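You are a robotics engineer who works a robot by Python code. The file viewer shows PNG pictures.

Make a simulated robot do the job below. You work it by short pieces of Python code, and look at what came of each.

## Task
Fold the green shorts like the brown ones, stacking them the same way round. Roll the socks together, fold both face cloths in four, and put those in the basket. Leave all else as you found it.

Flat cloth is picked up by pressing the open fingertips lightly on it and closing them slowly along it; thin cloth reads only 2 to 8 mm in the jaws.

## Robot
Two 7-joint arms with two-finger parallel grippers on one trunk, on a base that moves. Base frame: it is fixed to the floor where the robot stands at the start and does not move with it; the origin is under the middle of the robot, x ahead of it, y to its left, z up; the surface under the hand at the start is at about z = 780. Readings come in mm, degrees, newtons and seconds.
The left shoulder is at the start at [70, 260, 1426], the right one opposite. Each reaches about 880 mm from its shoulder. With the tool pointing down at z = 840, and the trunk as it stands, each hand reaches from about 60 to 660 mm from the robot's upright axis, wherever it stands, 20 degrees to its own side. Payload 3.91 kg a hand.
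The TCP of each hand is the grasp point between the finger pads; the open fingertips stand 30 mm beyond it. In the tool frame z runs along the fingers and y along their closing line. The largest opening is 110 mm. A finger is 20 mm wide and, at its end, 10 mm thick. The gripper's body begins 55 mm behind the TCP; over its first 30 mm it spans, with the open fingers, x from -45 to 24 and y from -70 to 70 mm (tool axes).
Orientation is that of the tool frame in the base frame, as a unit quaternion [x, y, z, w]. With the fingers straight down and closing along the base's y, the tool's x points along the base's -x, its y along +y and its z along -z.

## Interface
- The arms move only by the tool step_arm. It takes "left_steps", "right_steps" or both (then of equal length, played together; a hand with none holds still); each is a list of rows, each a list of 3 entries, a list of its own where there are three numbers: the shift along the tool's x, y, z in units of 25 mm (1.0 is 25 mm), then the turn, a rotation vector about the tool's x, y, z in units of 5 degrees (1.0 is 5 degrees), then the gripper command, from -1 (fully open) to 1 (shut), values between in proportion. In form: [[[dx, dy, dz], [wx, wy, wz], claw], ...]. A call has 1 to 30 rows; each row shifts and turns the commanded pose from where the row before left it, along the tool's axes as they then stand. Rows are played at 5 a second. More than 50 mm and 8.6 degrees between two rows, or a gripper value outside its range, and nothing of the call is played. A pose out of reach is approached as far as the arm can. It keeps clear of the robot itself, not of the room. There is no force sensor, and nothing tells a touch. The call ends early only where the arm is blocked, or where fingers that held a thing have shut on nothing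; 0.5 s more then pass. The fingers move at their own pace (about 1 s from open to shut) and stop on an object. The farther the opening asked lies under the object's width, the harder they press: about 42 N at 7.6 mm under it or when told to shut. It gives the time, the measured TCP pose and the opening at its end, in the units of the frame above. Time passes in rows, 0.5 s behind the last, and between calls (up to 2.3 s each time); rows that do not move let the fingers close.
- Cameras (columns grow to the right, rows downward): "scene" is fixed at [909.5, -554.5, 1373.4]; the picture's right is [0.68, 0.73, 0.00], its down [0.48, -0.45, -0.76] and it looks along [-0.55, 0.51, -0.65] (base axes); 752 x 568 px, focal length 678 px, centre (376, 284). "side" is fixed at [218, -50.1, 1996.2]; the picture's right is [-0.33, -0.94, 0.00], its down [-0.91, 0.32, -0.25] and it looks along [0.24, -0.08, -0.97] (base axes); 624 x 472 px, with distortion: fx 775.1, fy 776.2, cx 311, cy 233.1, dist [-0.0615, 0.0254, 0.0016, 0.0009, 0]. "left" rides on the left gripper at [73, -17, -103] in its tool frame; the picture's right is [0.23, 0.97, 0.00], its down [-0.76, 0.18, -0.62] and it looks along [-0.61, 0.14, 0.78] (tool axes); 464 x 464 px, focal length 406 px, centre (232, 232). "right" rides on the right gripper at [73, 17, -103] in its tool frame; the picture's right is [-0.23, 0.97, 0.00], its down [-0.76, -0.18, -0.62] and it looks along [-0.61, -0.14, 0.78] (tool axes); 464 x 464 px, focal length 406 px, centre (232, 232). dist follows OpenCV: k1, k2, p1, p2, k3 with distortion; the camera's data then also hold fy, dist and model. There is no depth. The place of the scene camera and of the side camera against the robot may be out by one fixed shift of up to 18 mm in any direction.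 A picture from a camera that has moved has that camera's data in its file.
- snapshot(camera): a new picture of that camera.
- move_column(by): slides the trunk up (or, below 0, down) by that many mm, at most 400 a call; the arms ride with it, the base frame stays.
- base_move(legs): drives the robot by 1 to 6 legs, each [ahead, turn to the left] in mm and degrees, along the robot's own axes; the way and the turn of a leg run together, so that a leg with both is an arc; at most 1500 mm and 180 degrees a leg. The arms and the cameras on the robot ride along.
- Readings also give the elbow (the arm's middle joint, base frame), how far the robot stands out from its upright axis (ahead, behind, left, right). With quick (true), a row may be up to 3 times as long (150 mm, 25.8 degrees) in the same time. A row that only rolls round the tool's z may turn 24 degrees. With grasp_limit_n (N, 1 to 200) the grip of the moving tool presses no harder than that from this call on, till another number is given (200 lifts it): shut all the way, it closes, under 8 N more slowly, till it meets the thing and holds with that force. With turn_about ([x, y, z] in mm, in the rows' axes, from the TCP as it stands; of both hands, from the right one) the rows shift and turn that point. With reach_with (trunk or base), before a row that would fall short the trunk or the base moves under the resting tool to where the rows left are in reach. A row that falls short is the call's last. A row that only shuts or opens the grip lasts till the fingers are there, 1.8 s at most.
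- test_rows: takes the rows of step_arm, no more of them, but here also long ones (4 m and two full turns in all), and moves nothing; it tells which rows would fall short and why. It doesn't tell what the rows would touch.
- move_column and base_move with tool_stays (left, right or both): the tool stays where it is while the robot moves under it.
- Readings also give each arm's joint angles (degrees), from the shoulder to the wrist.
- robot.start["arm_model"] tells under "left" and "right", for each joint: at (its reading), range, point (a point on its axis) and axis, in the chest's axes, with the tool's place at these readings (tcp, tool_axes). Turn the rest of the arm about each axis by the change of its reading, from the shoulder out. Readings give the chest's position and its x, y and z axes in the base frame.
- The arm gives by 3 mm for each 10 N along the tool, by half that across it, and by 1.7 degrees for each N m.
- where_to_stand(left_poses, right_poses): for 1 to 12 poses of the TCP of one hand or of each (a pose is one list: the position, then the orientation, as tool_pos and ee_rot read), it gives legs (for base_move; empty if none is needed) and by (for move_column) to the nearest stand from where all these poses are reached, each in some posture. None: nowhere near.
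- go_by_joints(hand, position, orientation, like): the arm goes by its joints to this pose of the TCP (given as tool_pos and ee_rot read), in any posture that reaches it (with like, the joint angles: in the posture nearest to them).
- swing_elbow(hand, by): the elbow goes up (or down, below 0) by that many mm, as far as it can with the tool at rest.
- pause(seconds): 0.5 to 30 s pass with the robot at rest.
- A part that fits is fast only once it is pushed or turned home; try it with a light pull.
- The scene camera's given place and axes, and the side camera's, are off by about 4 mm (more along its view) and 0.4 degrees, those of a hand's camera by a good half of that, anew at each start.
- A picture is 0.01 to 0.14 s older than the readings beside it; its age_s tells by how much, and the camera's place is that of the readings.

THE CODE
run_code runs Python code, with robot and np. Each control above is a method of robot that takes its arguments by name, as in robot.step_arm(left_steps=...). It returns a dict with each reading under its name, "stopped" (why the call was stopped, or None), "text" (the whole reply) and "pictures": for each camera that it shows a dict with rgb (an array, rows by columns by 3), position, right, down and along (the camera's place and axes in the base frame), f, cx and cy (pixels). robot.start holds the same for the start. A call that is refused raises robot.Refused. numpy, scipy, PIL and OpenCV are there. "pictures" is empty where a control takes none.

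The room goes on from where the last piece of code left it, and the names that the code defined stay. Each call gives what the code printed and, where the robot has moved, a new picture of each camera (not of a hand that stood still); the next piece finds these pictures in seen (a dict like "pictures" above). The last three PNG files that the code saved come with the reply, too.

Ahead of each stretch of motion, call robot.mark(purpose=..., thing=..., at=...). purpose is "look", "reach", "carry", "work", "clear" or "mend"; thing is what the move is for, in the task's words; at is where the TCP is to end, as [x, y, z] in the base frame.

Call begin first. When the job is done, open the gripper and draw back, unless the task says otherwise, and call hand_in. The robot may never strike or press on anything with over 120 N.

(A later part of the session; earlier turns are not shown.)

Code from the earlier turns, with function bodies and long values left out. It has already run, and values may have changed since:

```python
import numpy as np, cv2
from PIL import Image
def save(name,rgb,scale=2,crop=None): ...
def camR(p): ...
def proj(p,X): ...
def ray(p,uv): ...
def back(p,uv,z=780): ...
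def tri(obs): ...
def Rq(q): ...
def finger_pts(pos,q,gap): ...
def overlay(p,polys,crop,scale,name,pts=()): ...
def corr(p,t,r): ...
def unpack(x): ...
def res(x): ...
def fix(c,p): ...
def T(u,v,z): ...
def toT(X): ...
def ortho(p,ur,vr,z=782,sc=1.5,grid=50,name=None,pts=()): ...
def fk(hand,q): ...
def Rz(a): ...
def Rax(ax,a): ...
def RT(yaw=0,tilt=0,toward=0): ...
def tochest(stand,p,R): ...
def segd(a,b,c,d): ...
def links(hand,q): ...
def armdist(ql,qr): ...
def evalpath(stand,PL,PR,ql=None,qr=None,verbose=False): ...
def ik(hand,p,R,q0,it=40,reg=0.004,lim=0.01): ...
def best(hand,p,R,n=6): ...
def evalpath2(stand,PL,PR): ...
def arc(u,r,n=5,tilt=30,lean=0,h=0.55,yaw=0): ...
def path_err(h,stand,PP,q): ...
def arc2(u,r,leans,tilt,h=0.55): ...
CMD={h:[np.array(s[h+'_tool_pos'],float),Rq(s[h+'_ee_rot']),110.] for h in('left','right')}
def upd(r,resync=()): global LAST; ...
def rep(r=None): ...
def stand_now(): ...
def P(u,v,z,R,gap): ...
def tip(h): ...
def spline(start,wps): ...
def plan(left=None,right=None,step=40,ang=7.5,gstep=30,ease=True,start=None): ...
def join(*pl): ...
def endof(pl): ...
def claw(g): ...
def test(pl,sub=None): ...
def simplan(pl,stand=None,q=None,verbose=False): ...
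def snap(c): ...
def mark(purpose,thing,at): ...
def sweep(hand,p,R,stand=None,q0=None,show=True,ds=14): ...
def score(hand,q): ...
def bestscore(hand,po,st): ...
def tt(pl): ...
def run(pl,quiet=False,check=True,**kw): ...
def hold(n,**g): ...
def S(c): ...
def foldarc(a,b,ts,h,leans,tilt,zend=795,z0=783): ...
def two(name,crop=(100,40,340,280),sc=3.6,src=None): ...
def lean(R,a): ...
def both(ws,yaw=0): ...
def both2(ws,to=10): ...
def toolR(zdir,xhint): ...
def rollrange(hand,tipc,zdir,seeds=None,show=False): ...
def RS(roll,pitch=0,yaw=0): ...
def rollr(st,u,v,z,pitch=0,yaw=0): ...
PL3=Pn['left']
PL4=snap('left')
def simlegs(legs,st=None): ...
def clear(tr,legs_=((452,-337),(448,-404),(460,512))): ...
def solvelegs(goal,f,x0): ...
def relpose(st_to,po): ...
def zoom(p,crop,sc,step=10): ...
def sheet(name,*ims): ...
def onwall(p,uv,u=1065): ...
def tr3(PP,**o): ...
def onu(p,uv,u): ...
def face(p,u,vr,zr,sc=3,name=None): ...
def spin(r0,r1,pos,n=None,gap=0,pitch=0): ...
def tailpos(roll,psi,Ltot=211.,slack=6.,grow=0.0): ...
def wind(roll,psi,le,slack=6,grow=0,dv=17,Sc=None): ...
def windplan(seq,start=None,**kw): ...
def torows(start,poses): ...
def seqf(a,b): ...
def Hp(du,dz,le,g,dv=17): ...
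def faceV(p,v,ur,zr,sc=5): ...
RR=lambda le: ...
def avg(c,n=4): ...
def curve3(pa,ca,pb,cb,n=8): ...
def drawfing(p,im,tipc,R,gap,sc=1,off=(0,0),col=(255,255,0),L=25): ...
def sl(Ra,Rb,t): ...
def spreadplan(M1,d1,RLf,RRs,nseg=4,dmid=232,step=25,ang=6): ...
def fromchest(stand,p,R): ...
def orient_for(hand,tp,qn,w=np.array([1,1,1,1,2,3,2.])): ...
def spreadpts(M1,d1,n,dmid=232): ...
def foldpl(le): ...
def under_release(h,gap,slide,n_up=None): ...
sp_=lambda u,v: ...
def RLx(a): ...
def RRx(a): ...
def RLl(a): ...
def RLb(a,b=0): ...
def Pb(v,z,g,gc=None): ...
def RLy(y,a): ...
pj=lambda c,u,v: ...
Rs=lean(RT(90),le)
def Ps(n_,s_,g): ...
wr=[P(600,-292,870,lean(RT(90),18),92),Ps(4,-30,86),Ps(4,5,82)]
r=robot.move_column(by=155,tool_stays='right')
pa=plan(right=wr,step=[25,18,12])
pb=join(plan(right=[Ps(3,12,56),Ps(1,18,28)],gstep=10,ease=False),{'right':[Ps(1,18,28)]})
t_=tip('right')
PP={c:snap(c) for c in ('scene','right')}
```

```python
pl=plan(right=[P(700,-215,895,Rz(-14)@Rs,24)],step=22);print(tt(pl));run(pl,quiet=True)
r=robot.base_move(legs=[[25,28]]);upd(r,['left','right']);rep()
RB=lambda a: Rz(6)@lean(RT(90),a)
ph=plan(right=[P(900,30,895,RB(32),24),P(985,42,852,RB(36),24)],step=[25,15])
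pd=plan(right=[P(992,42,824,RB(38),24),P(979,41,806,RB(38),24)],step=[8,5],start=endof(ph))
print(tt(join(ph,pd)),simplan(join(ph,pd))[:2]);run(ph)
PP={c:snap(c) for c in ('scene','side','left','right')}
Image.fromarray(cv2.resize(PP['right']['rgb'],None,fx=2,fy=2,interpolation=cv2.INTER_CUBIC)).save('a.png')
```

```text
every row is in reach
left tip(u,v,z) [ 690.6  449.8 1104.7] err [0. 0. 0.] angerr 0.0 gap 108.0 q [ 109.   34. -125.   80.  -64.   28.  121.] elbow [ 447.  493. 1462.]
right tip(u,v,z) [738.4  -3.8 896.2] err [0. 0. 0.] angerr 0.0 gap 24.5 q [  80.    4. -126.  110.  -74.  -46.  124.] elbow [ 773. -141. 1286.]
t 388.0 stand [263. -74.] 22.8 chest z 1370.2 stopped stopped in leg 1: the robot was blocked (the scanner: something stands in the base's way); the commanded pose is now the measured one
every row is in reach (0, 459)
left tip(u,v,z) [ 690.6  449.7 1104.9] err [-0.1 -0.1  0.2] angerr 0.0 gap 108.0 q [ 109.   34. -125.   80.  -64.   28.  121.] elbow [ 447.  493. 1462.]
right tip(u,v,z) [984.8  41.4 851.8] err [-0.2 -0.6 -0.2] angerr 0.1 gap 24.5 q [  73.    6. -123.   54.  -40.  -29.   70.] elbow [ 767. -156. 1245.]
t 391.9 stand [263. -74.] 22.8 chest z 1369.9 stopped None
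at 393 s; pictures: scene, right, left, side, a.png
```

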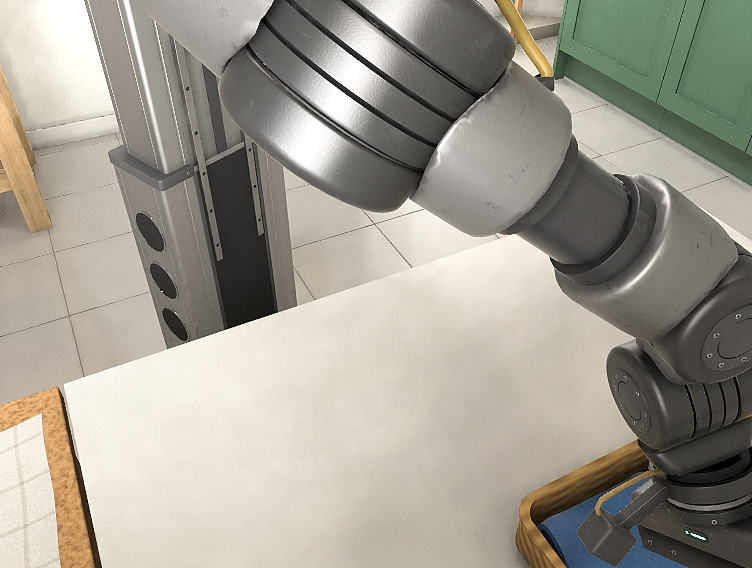

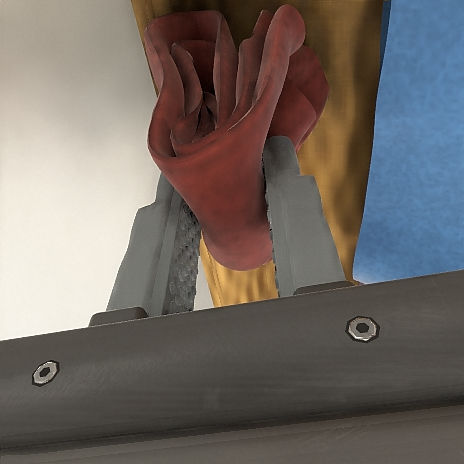

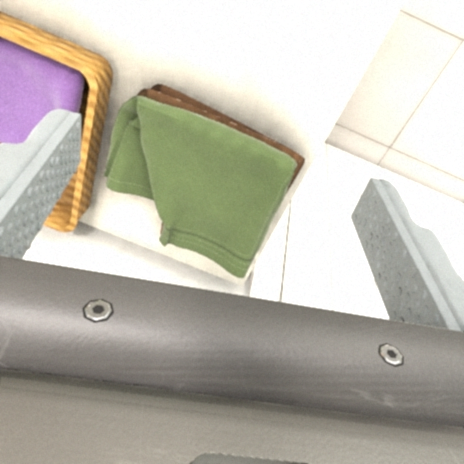

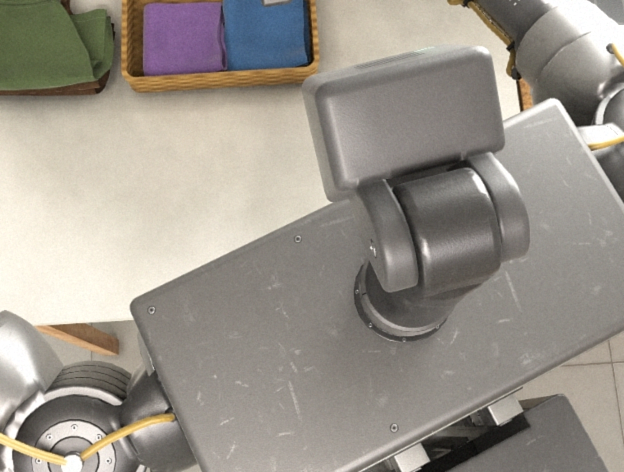

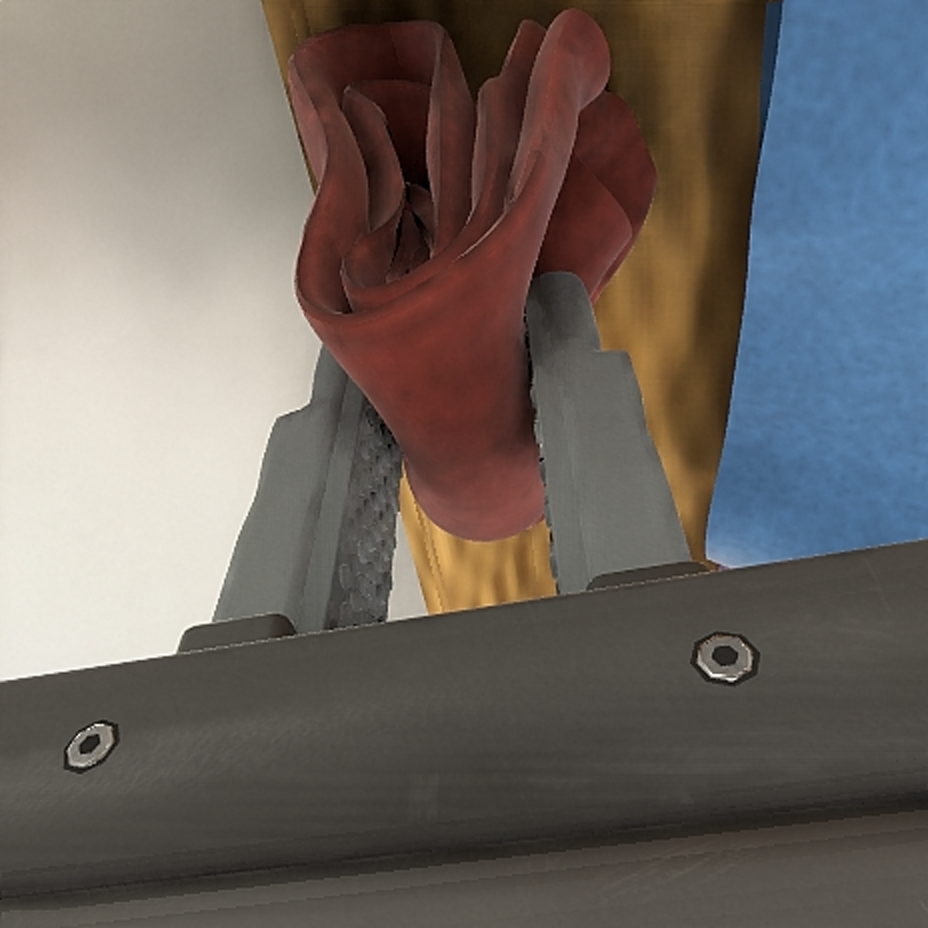

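```python
pd=plan(right=[P(987,42,826,RB(39),24),P(976,41,807,RB(40),24)],step=[8,5]);print(tt(pd));run(pd)
R8=snap('right');Image.fromarray(cv2.resize(R8['rgb'],None,fx=2,fy=2,interpolation=cv2.INTER_CUBIC)).save('a.png')
```

```text
every row is in reach
left tip(u,v,z) [ 690.5  449.9 1104.7] err [-0.1  0.1  0. ] angerr 0.0 gap 108.0 q [ 109.   34. -125.   80.  -64.   28.  121.] elbow [ 447.  493. 1462.]
right tip(u,v,z) [975.9  40.7 806.5] err [-0.1 -0.3 -0.5] angerr 0.1 gap 24.2 q [  66.    4. -123.   48.  -33.  -34.   64.] elbow [ 746. -153. 1201.]
t 397.4 stand [263. -74.] 22.8 chest z 1370.0 stopped None
at 397 s; pictures: scene, right, side, a.png
```

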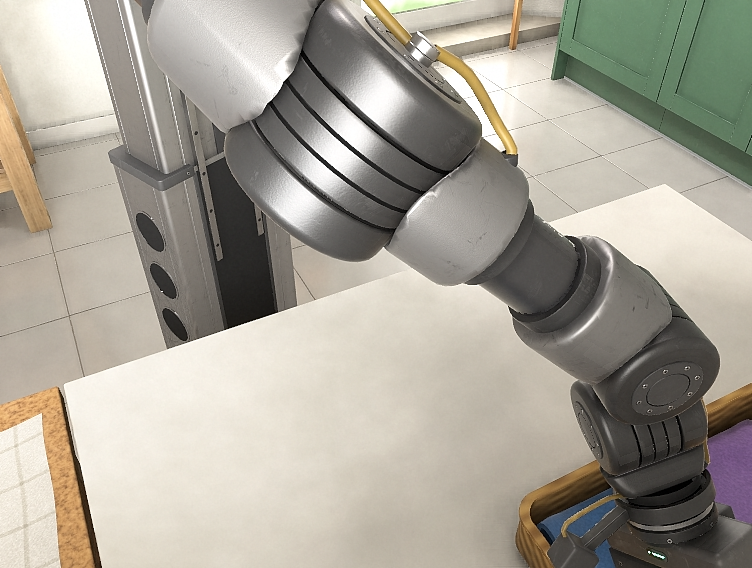

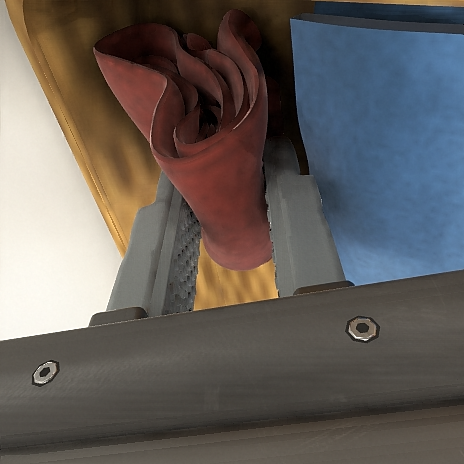

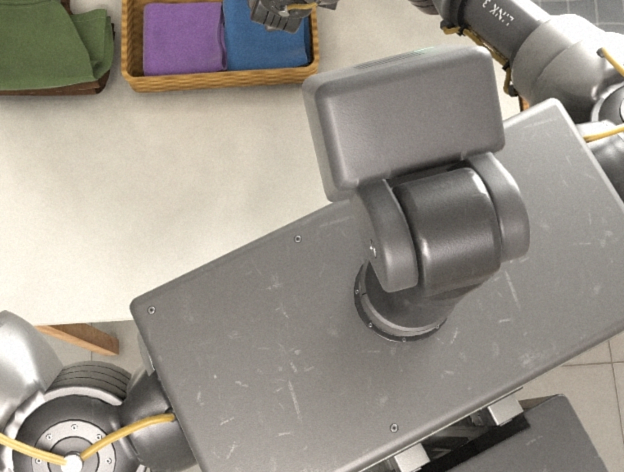

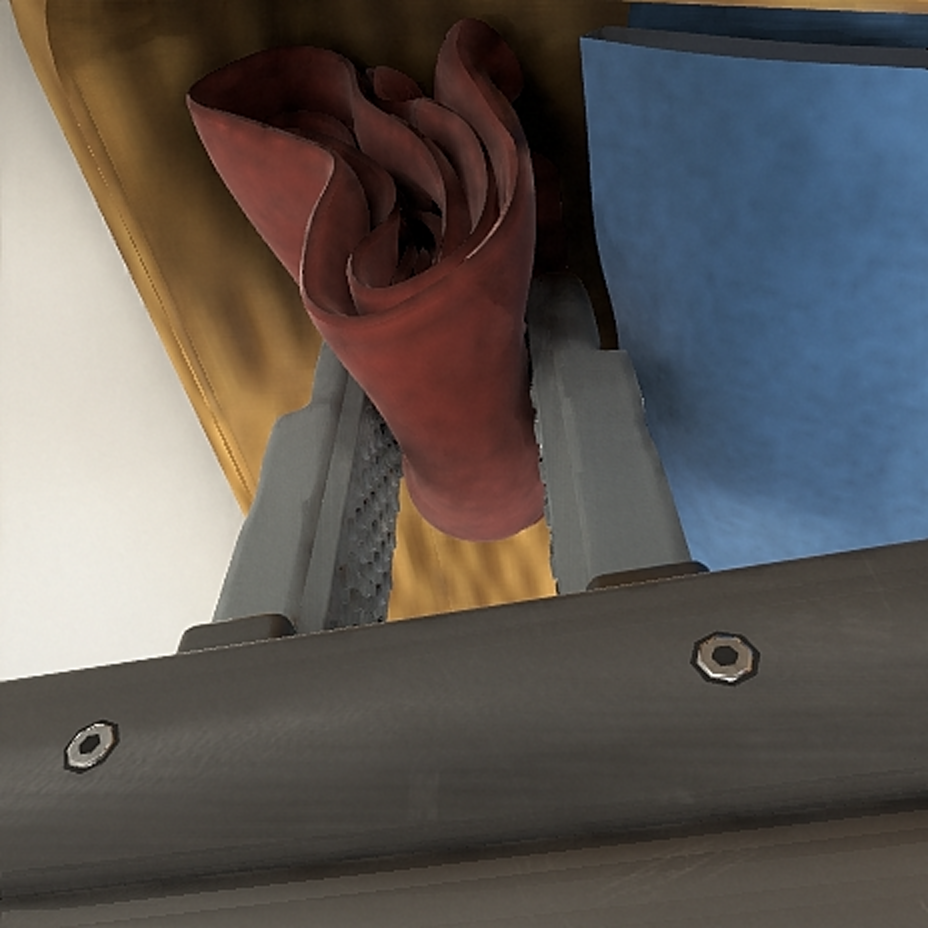

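```python
R_=CMD['right'][1];y=toT(R_[:,1]);y=y*np.sign(y[2]);f_=toT(R_[:,2]);t0_=tip('right')
r1=P(*(t0_+y*15),R_,54);r2=P(*(t0_+y*17-f_*22),R_,62);r3=P(*(t0_+y*19-f_*55),R_,70);r4=P(945,-25,925,RB(18),100)
pl=plan(right=[r1,r2,r3,r4],step=[4,7,12,22],gstep=[8,8,10,20],ang=5,ease=False);print(tt(pl))
mark('clear','socks',r4[0]);run(pl)
R9=snap('right');Image.fromarray(cv2.resize(R9['rgb'],None,fx=2,fy=2,interpolation=cv2.INTER_CUBIC)).save('a.png')
```

```text
every row is in reach
left tip(u,v,z) [ 690.5  449.5 1104.9] err [-0.1 -0.3  0.2] angerr 0.0 gap 108.0 q [ 109.   34. -125.   80.  -64.   28.  121.] elbow [ 447.  493. 1462.]
right tip(u,v,z) [944.4 -25.2 925.4] err [-0.6 -0.3  0.4] angerr 0.3 gap 100.3 q [  81.   21. -109.   74.  -60.  -19.   70.] elbow [ 804. -243. 1305.]
t 401.1 stand [263. -74.] 22.8 chest z 1370.6 stopped None
at 401 s; pictures: scene, right, side, a.png
```

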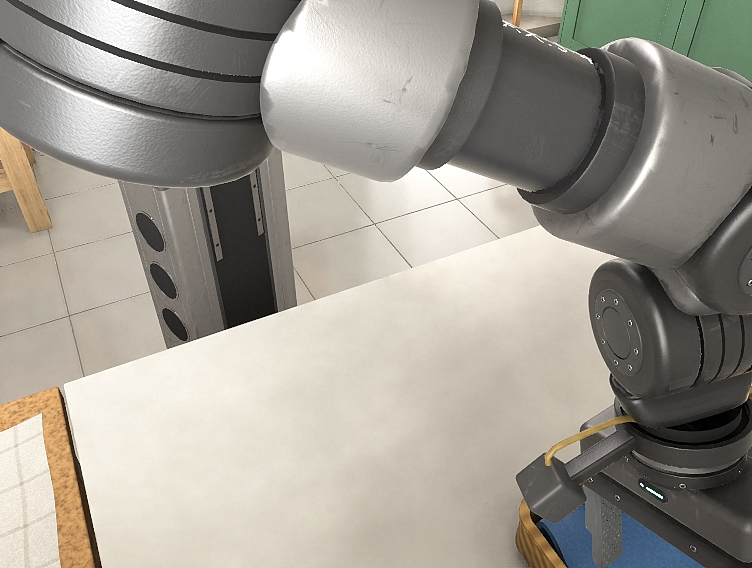

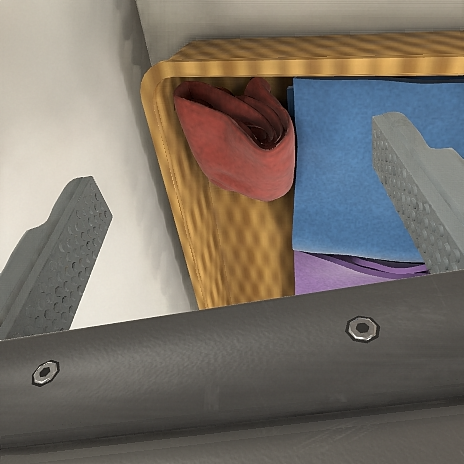

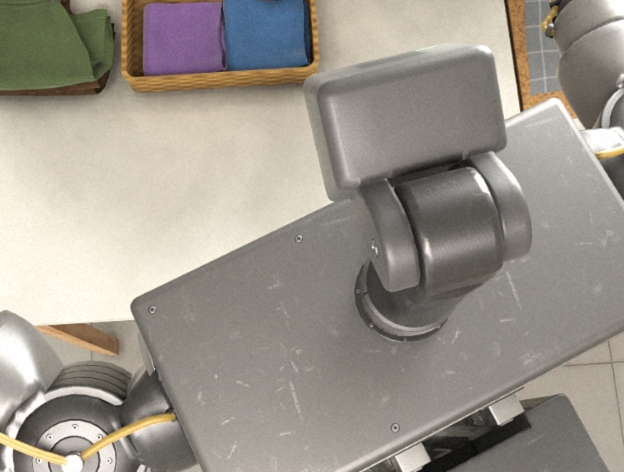

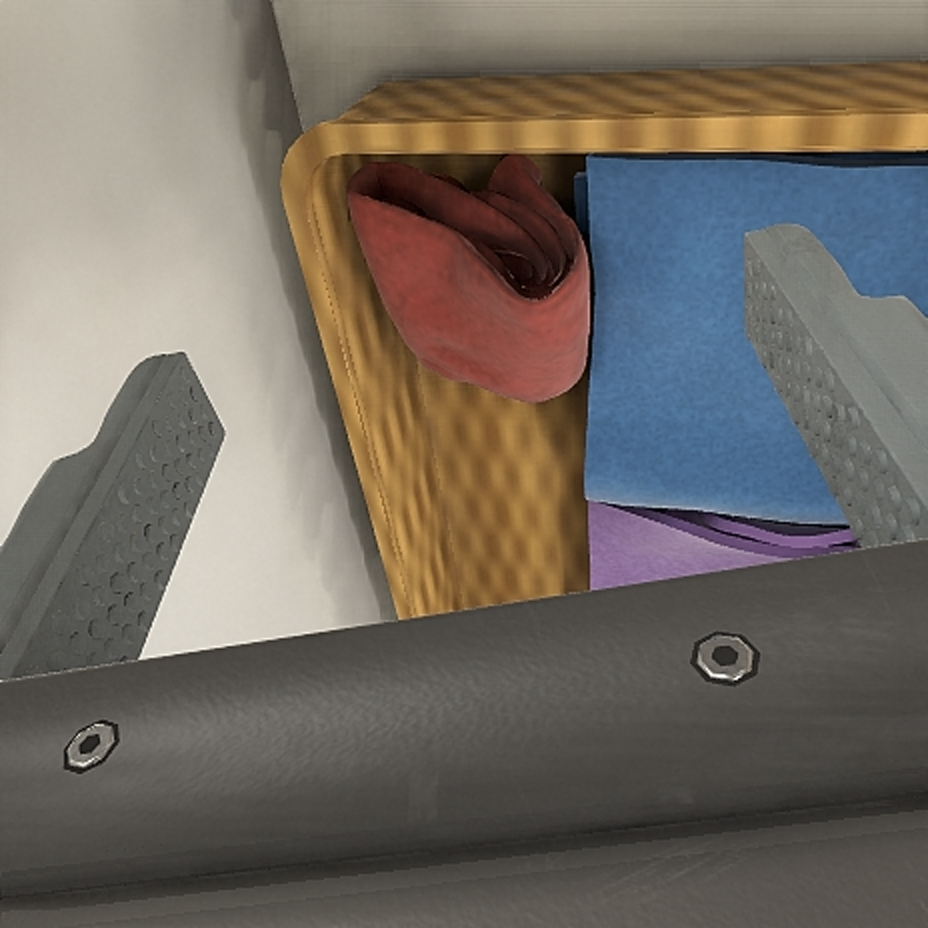

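```python
w=P(760,-90,1000,Rz(10)@lean(RT(75),12),108)
pl=plan(right=[w],step=30);print(tt(pl));mark('clear','socks',w[0]);run(pl)
PP={c:snap(c) for c in ('scene','side','left','right')}
S0={c:fix(c,robot.start['pictures'][c]) for c in ('scene','side')}
sheet('a.png',S0['side']['rgb'],PP['side']['rgb'])
sheet('b.png',ortho(PP['left'],(760,1070),(260,590),z=815,sc=2.6,grid=50),cv2.resize(PP['left']['rgb'][60:300,80:340],None,fx=3.3,fy=3.3,interpolation=cv2.INTER_CUBIC))
sheet('c.png',S0['scene']['rgb'],PP['scene']['rgb'])
```

```text
every row is in reach
left tip(u,v,z) [ 690.4  449.9 1104.7] err [-0.2  0.1  0. ] angerr 0.0 gap 108.0 q [ 109.   34. -125.   80.  -63.   28.  121.] elbow [ 447.  493. 1463.]
right tip(u,v,z) [ 759.8  -90.3 1000.4] err [-0.3 -0.3  0.4] angerr 0.3 gap 106.3 q [  95.   26. -118.  125.  -70.  -22.  124.] elbow [ 811. -281. 1388.]
t 403.2 stand [263. -74.] 22.8 chest z 1372.3 stopped None
at 403 s; pictures: scene, right, side, a.png, b.png, c.png
```

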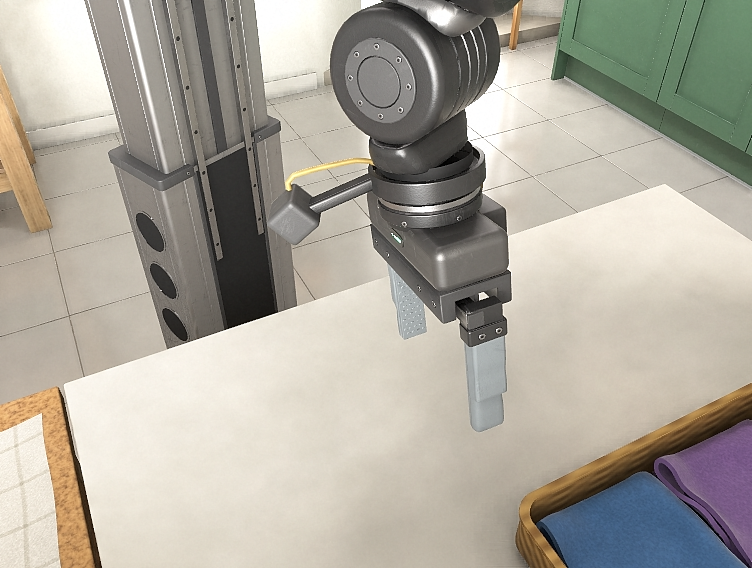

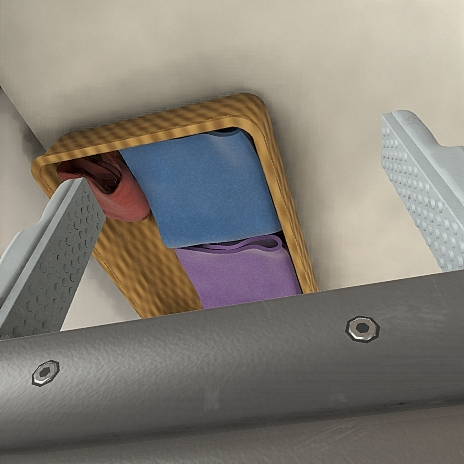

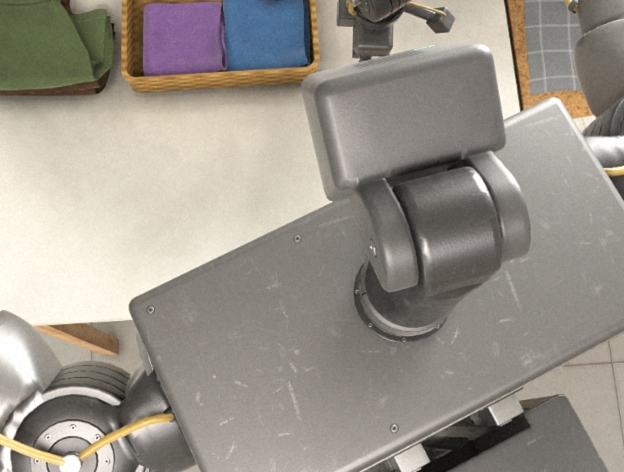

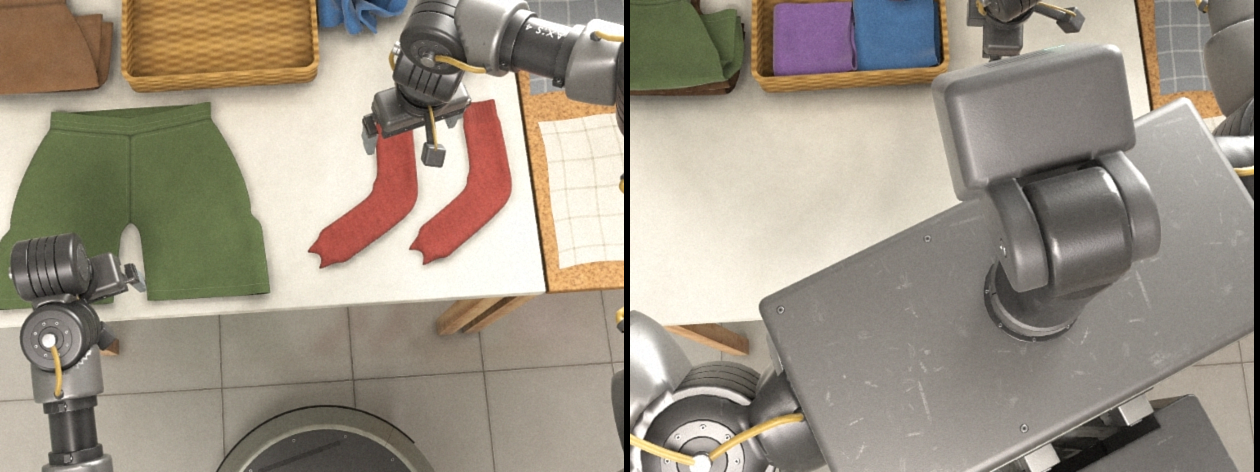

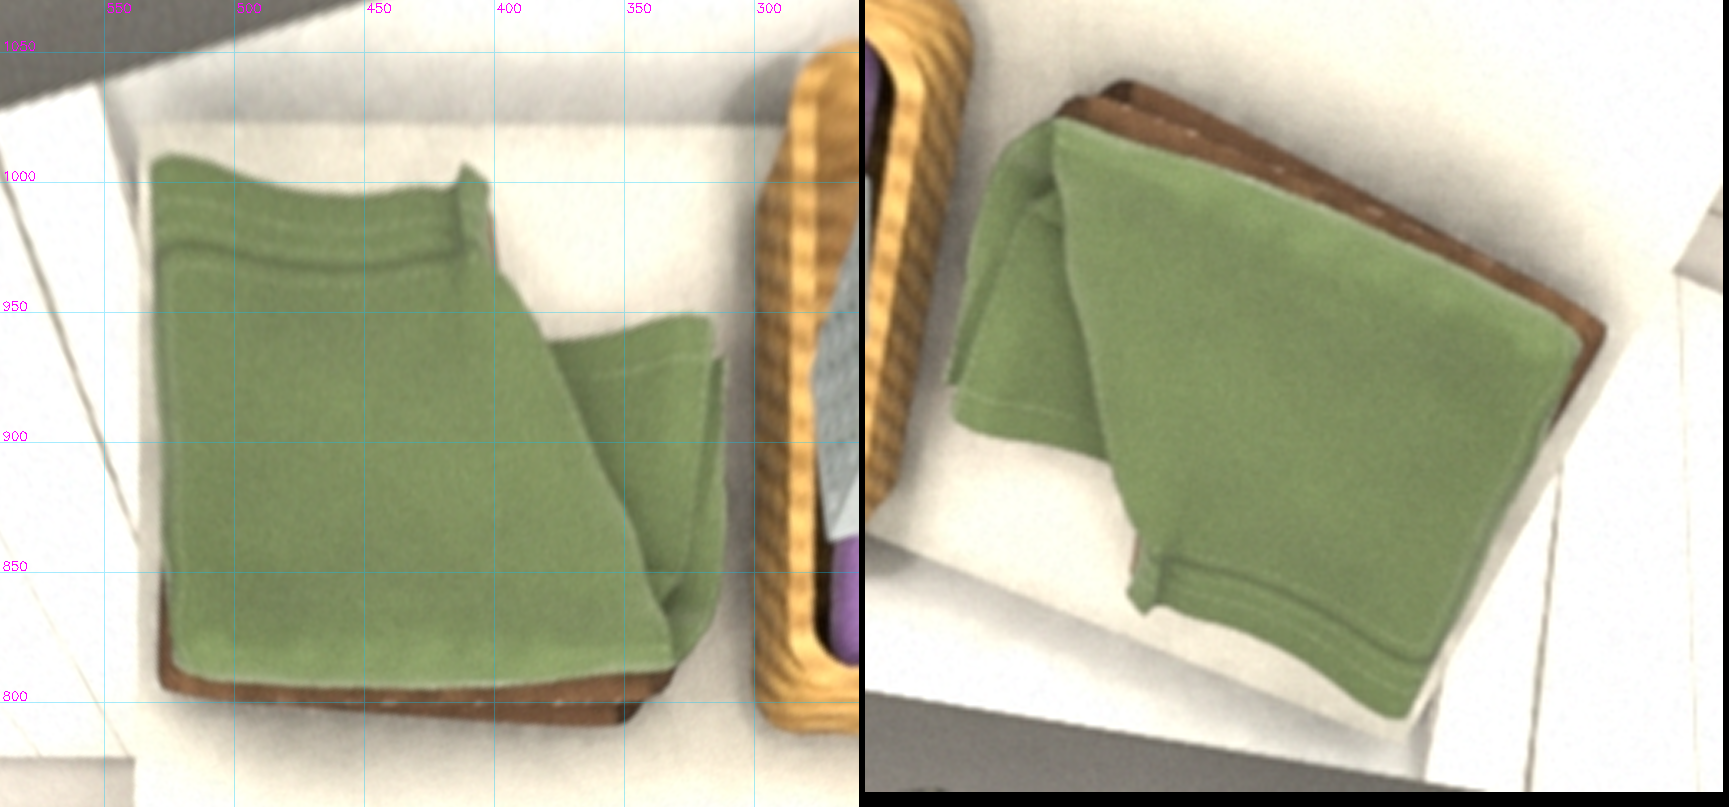

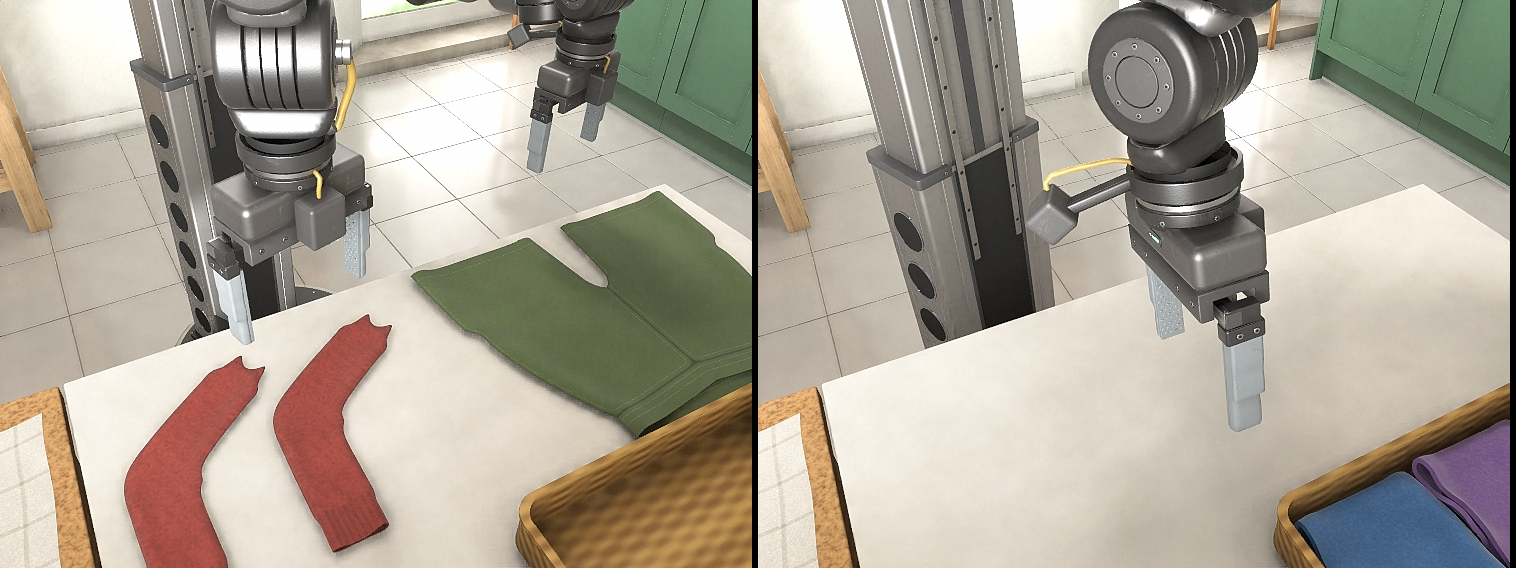

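```python
ims=[ortho(p_,(760,1070),(260,590),z=805,sc=1.7,grid=50) for p_ in (PL3,PL4)]+[ortho(PP['left'],(760,1070),(260,590),z=815,sc=1.7,grid=50)]
sheet('a.png',*ims)
Image.fromarray(zoom(PP['right'],(20,80,330,330),3.5,20)).save('b.png')
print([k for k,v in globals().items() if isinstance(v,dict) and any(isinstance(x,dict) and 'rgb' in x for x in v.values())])
```

```text
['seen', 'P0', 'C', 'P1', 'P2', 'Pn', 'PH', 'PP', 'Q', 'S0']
at 403 s; pictures: a.png, b.png
```

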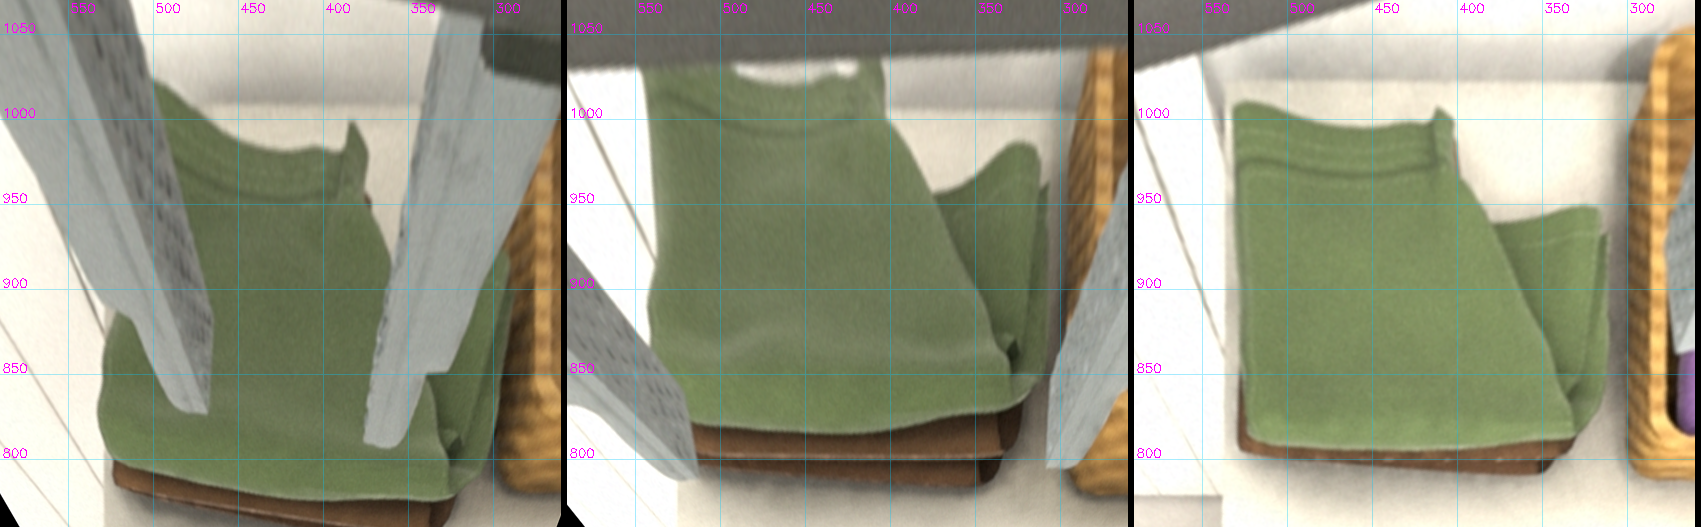

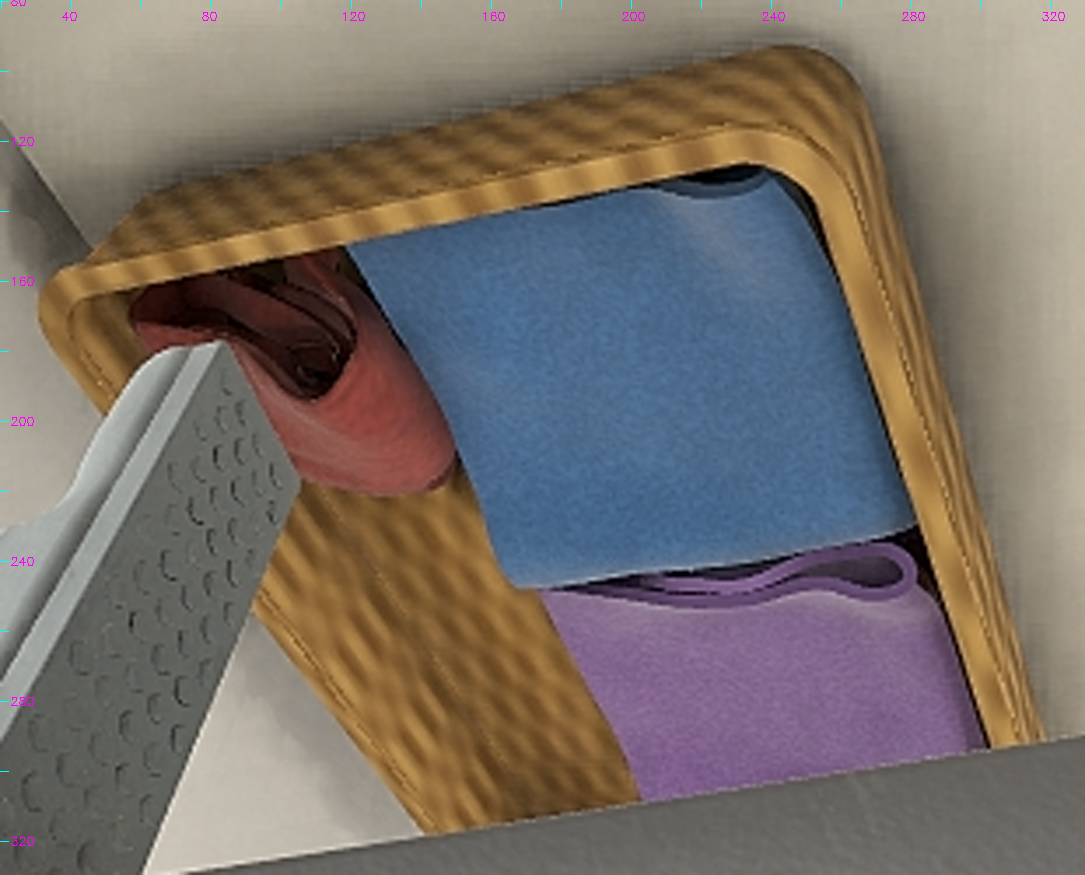

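```python
ims=[]
for n_ in ('P0','P1','P2','Pn','PH','C'):
    d=globals()[n_]
    for c,p_ in d.items():
        if isinstance(p_,dict) and 'rgb' in p_:
            try: im=ortho(p_,(760,1070),(260,590),z=803,sc=1.3,grid=50)
            except Exception as e: continue
            a=im.astype(int);brown=((a[...,0]-a[...,1]>25)&(a[...,0]<190)&(a[...,1]>a[...,2]))[:,:350].mean()
            if brown>.12: ims.append(im);print(n_,c,round(brown,2))
ims=ims[:3]+[ortho(PP['left'],(760,1070),(260,590),z=818,sc=1.3,grid=50)]
sheet('a.png',*ims)
```

```text
P0 side 0.34
P2 right 0.27
C side 0.34
at 403 s; pictures: a.png
```

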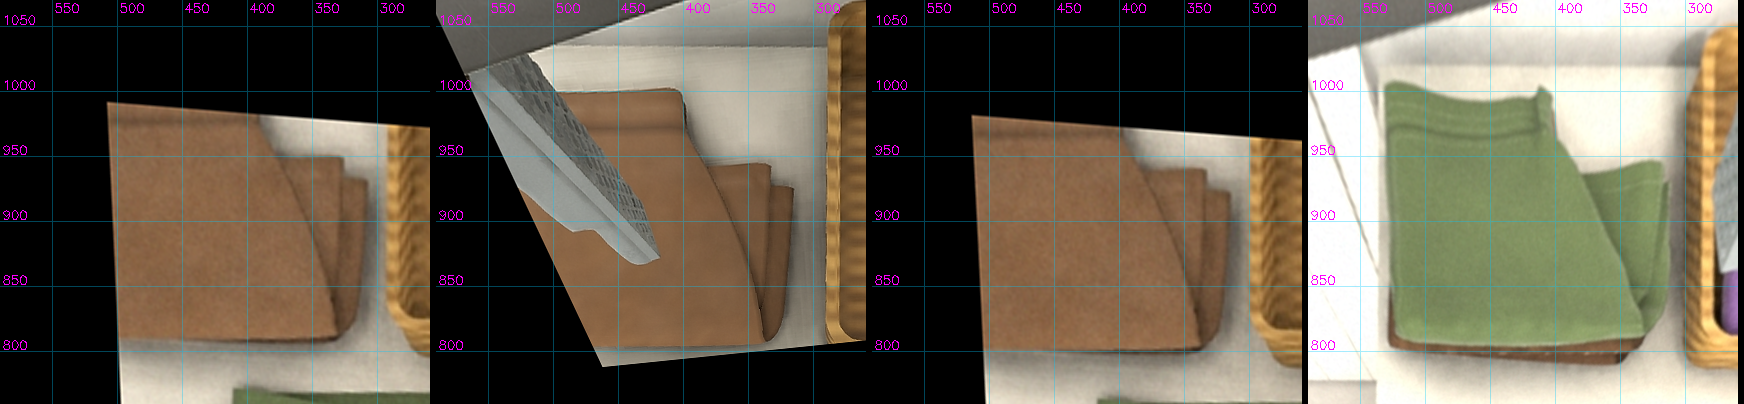

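Request:
hand_in()

```text
Handed in.
```

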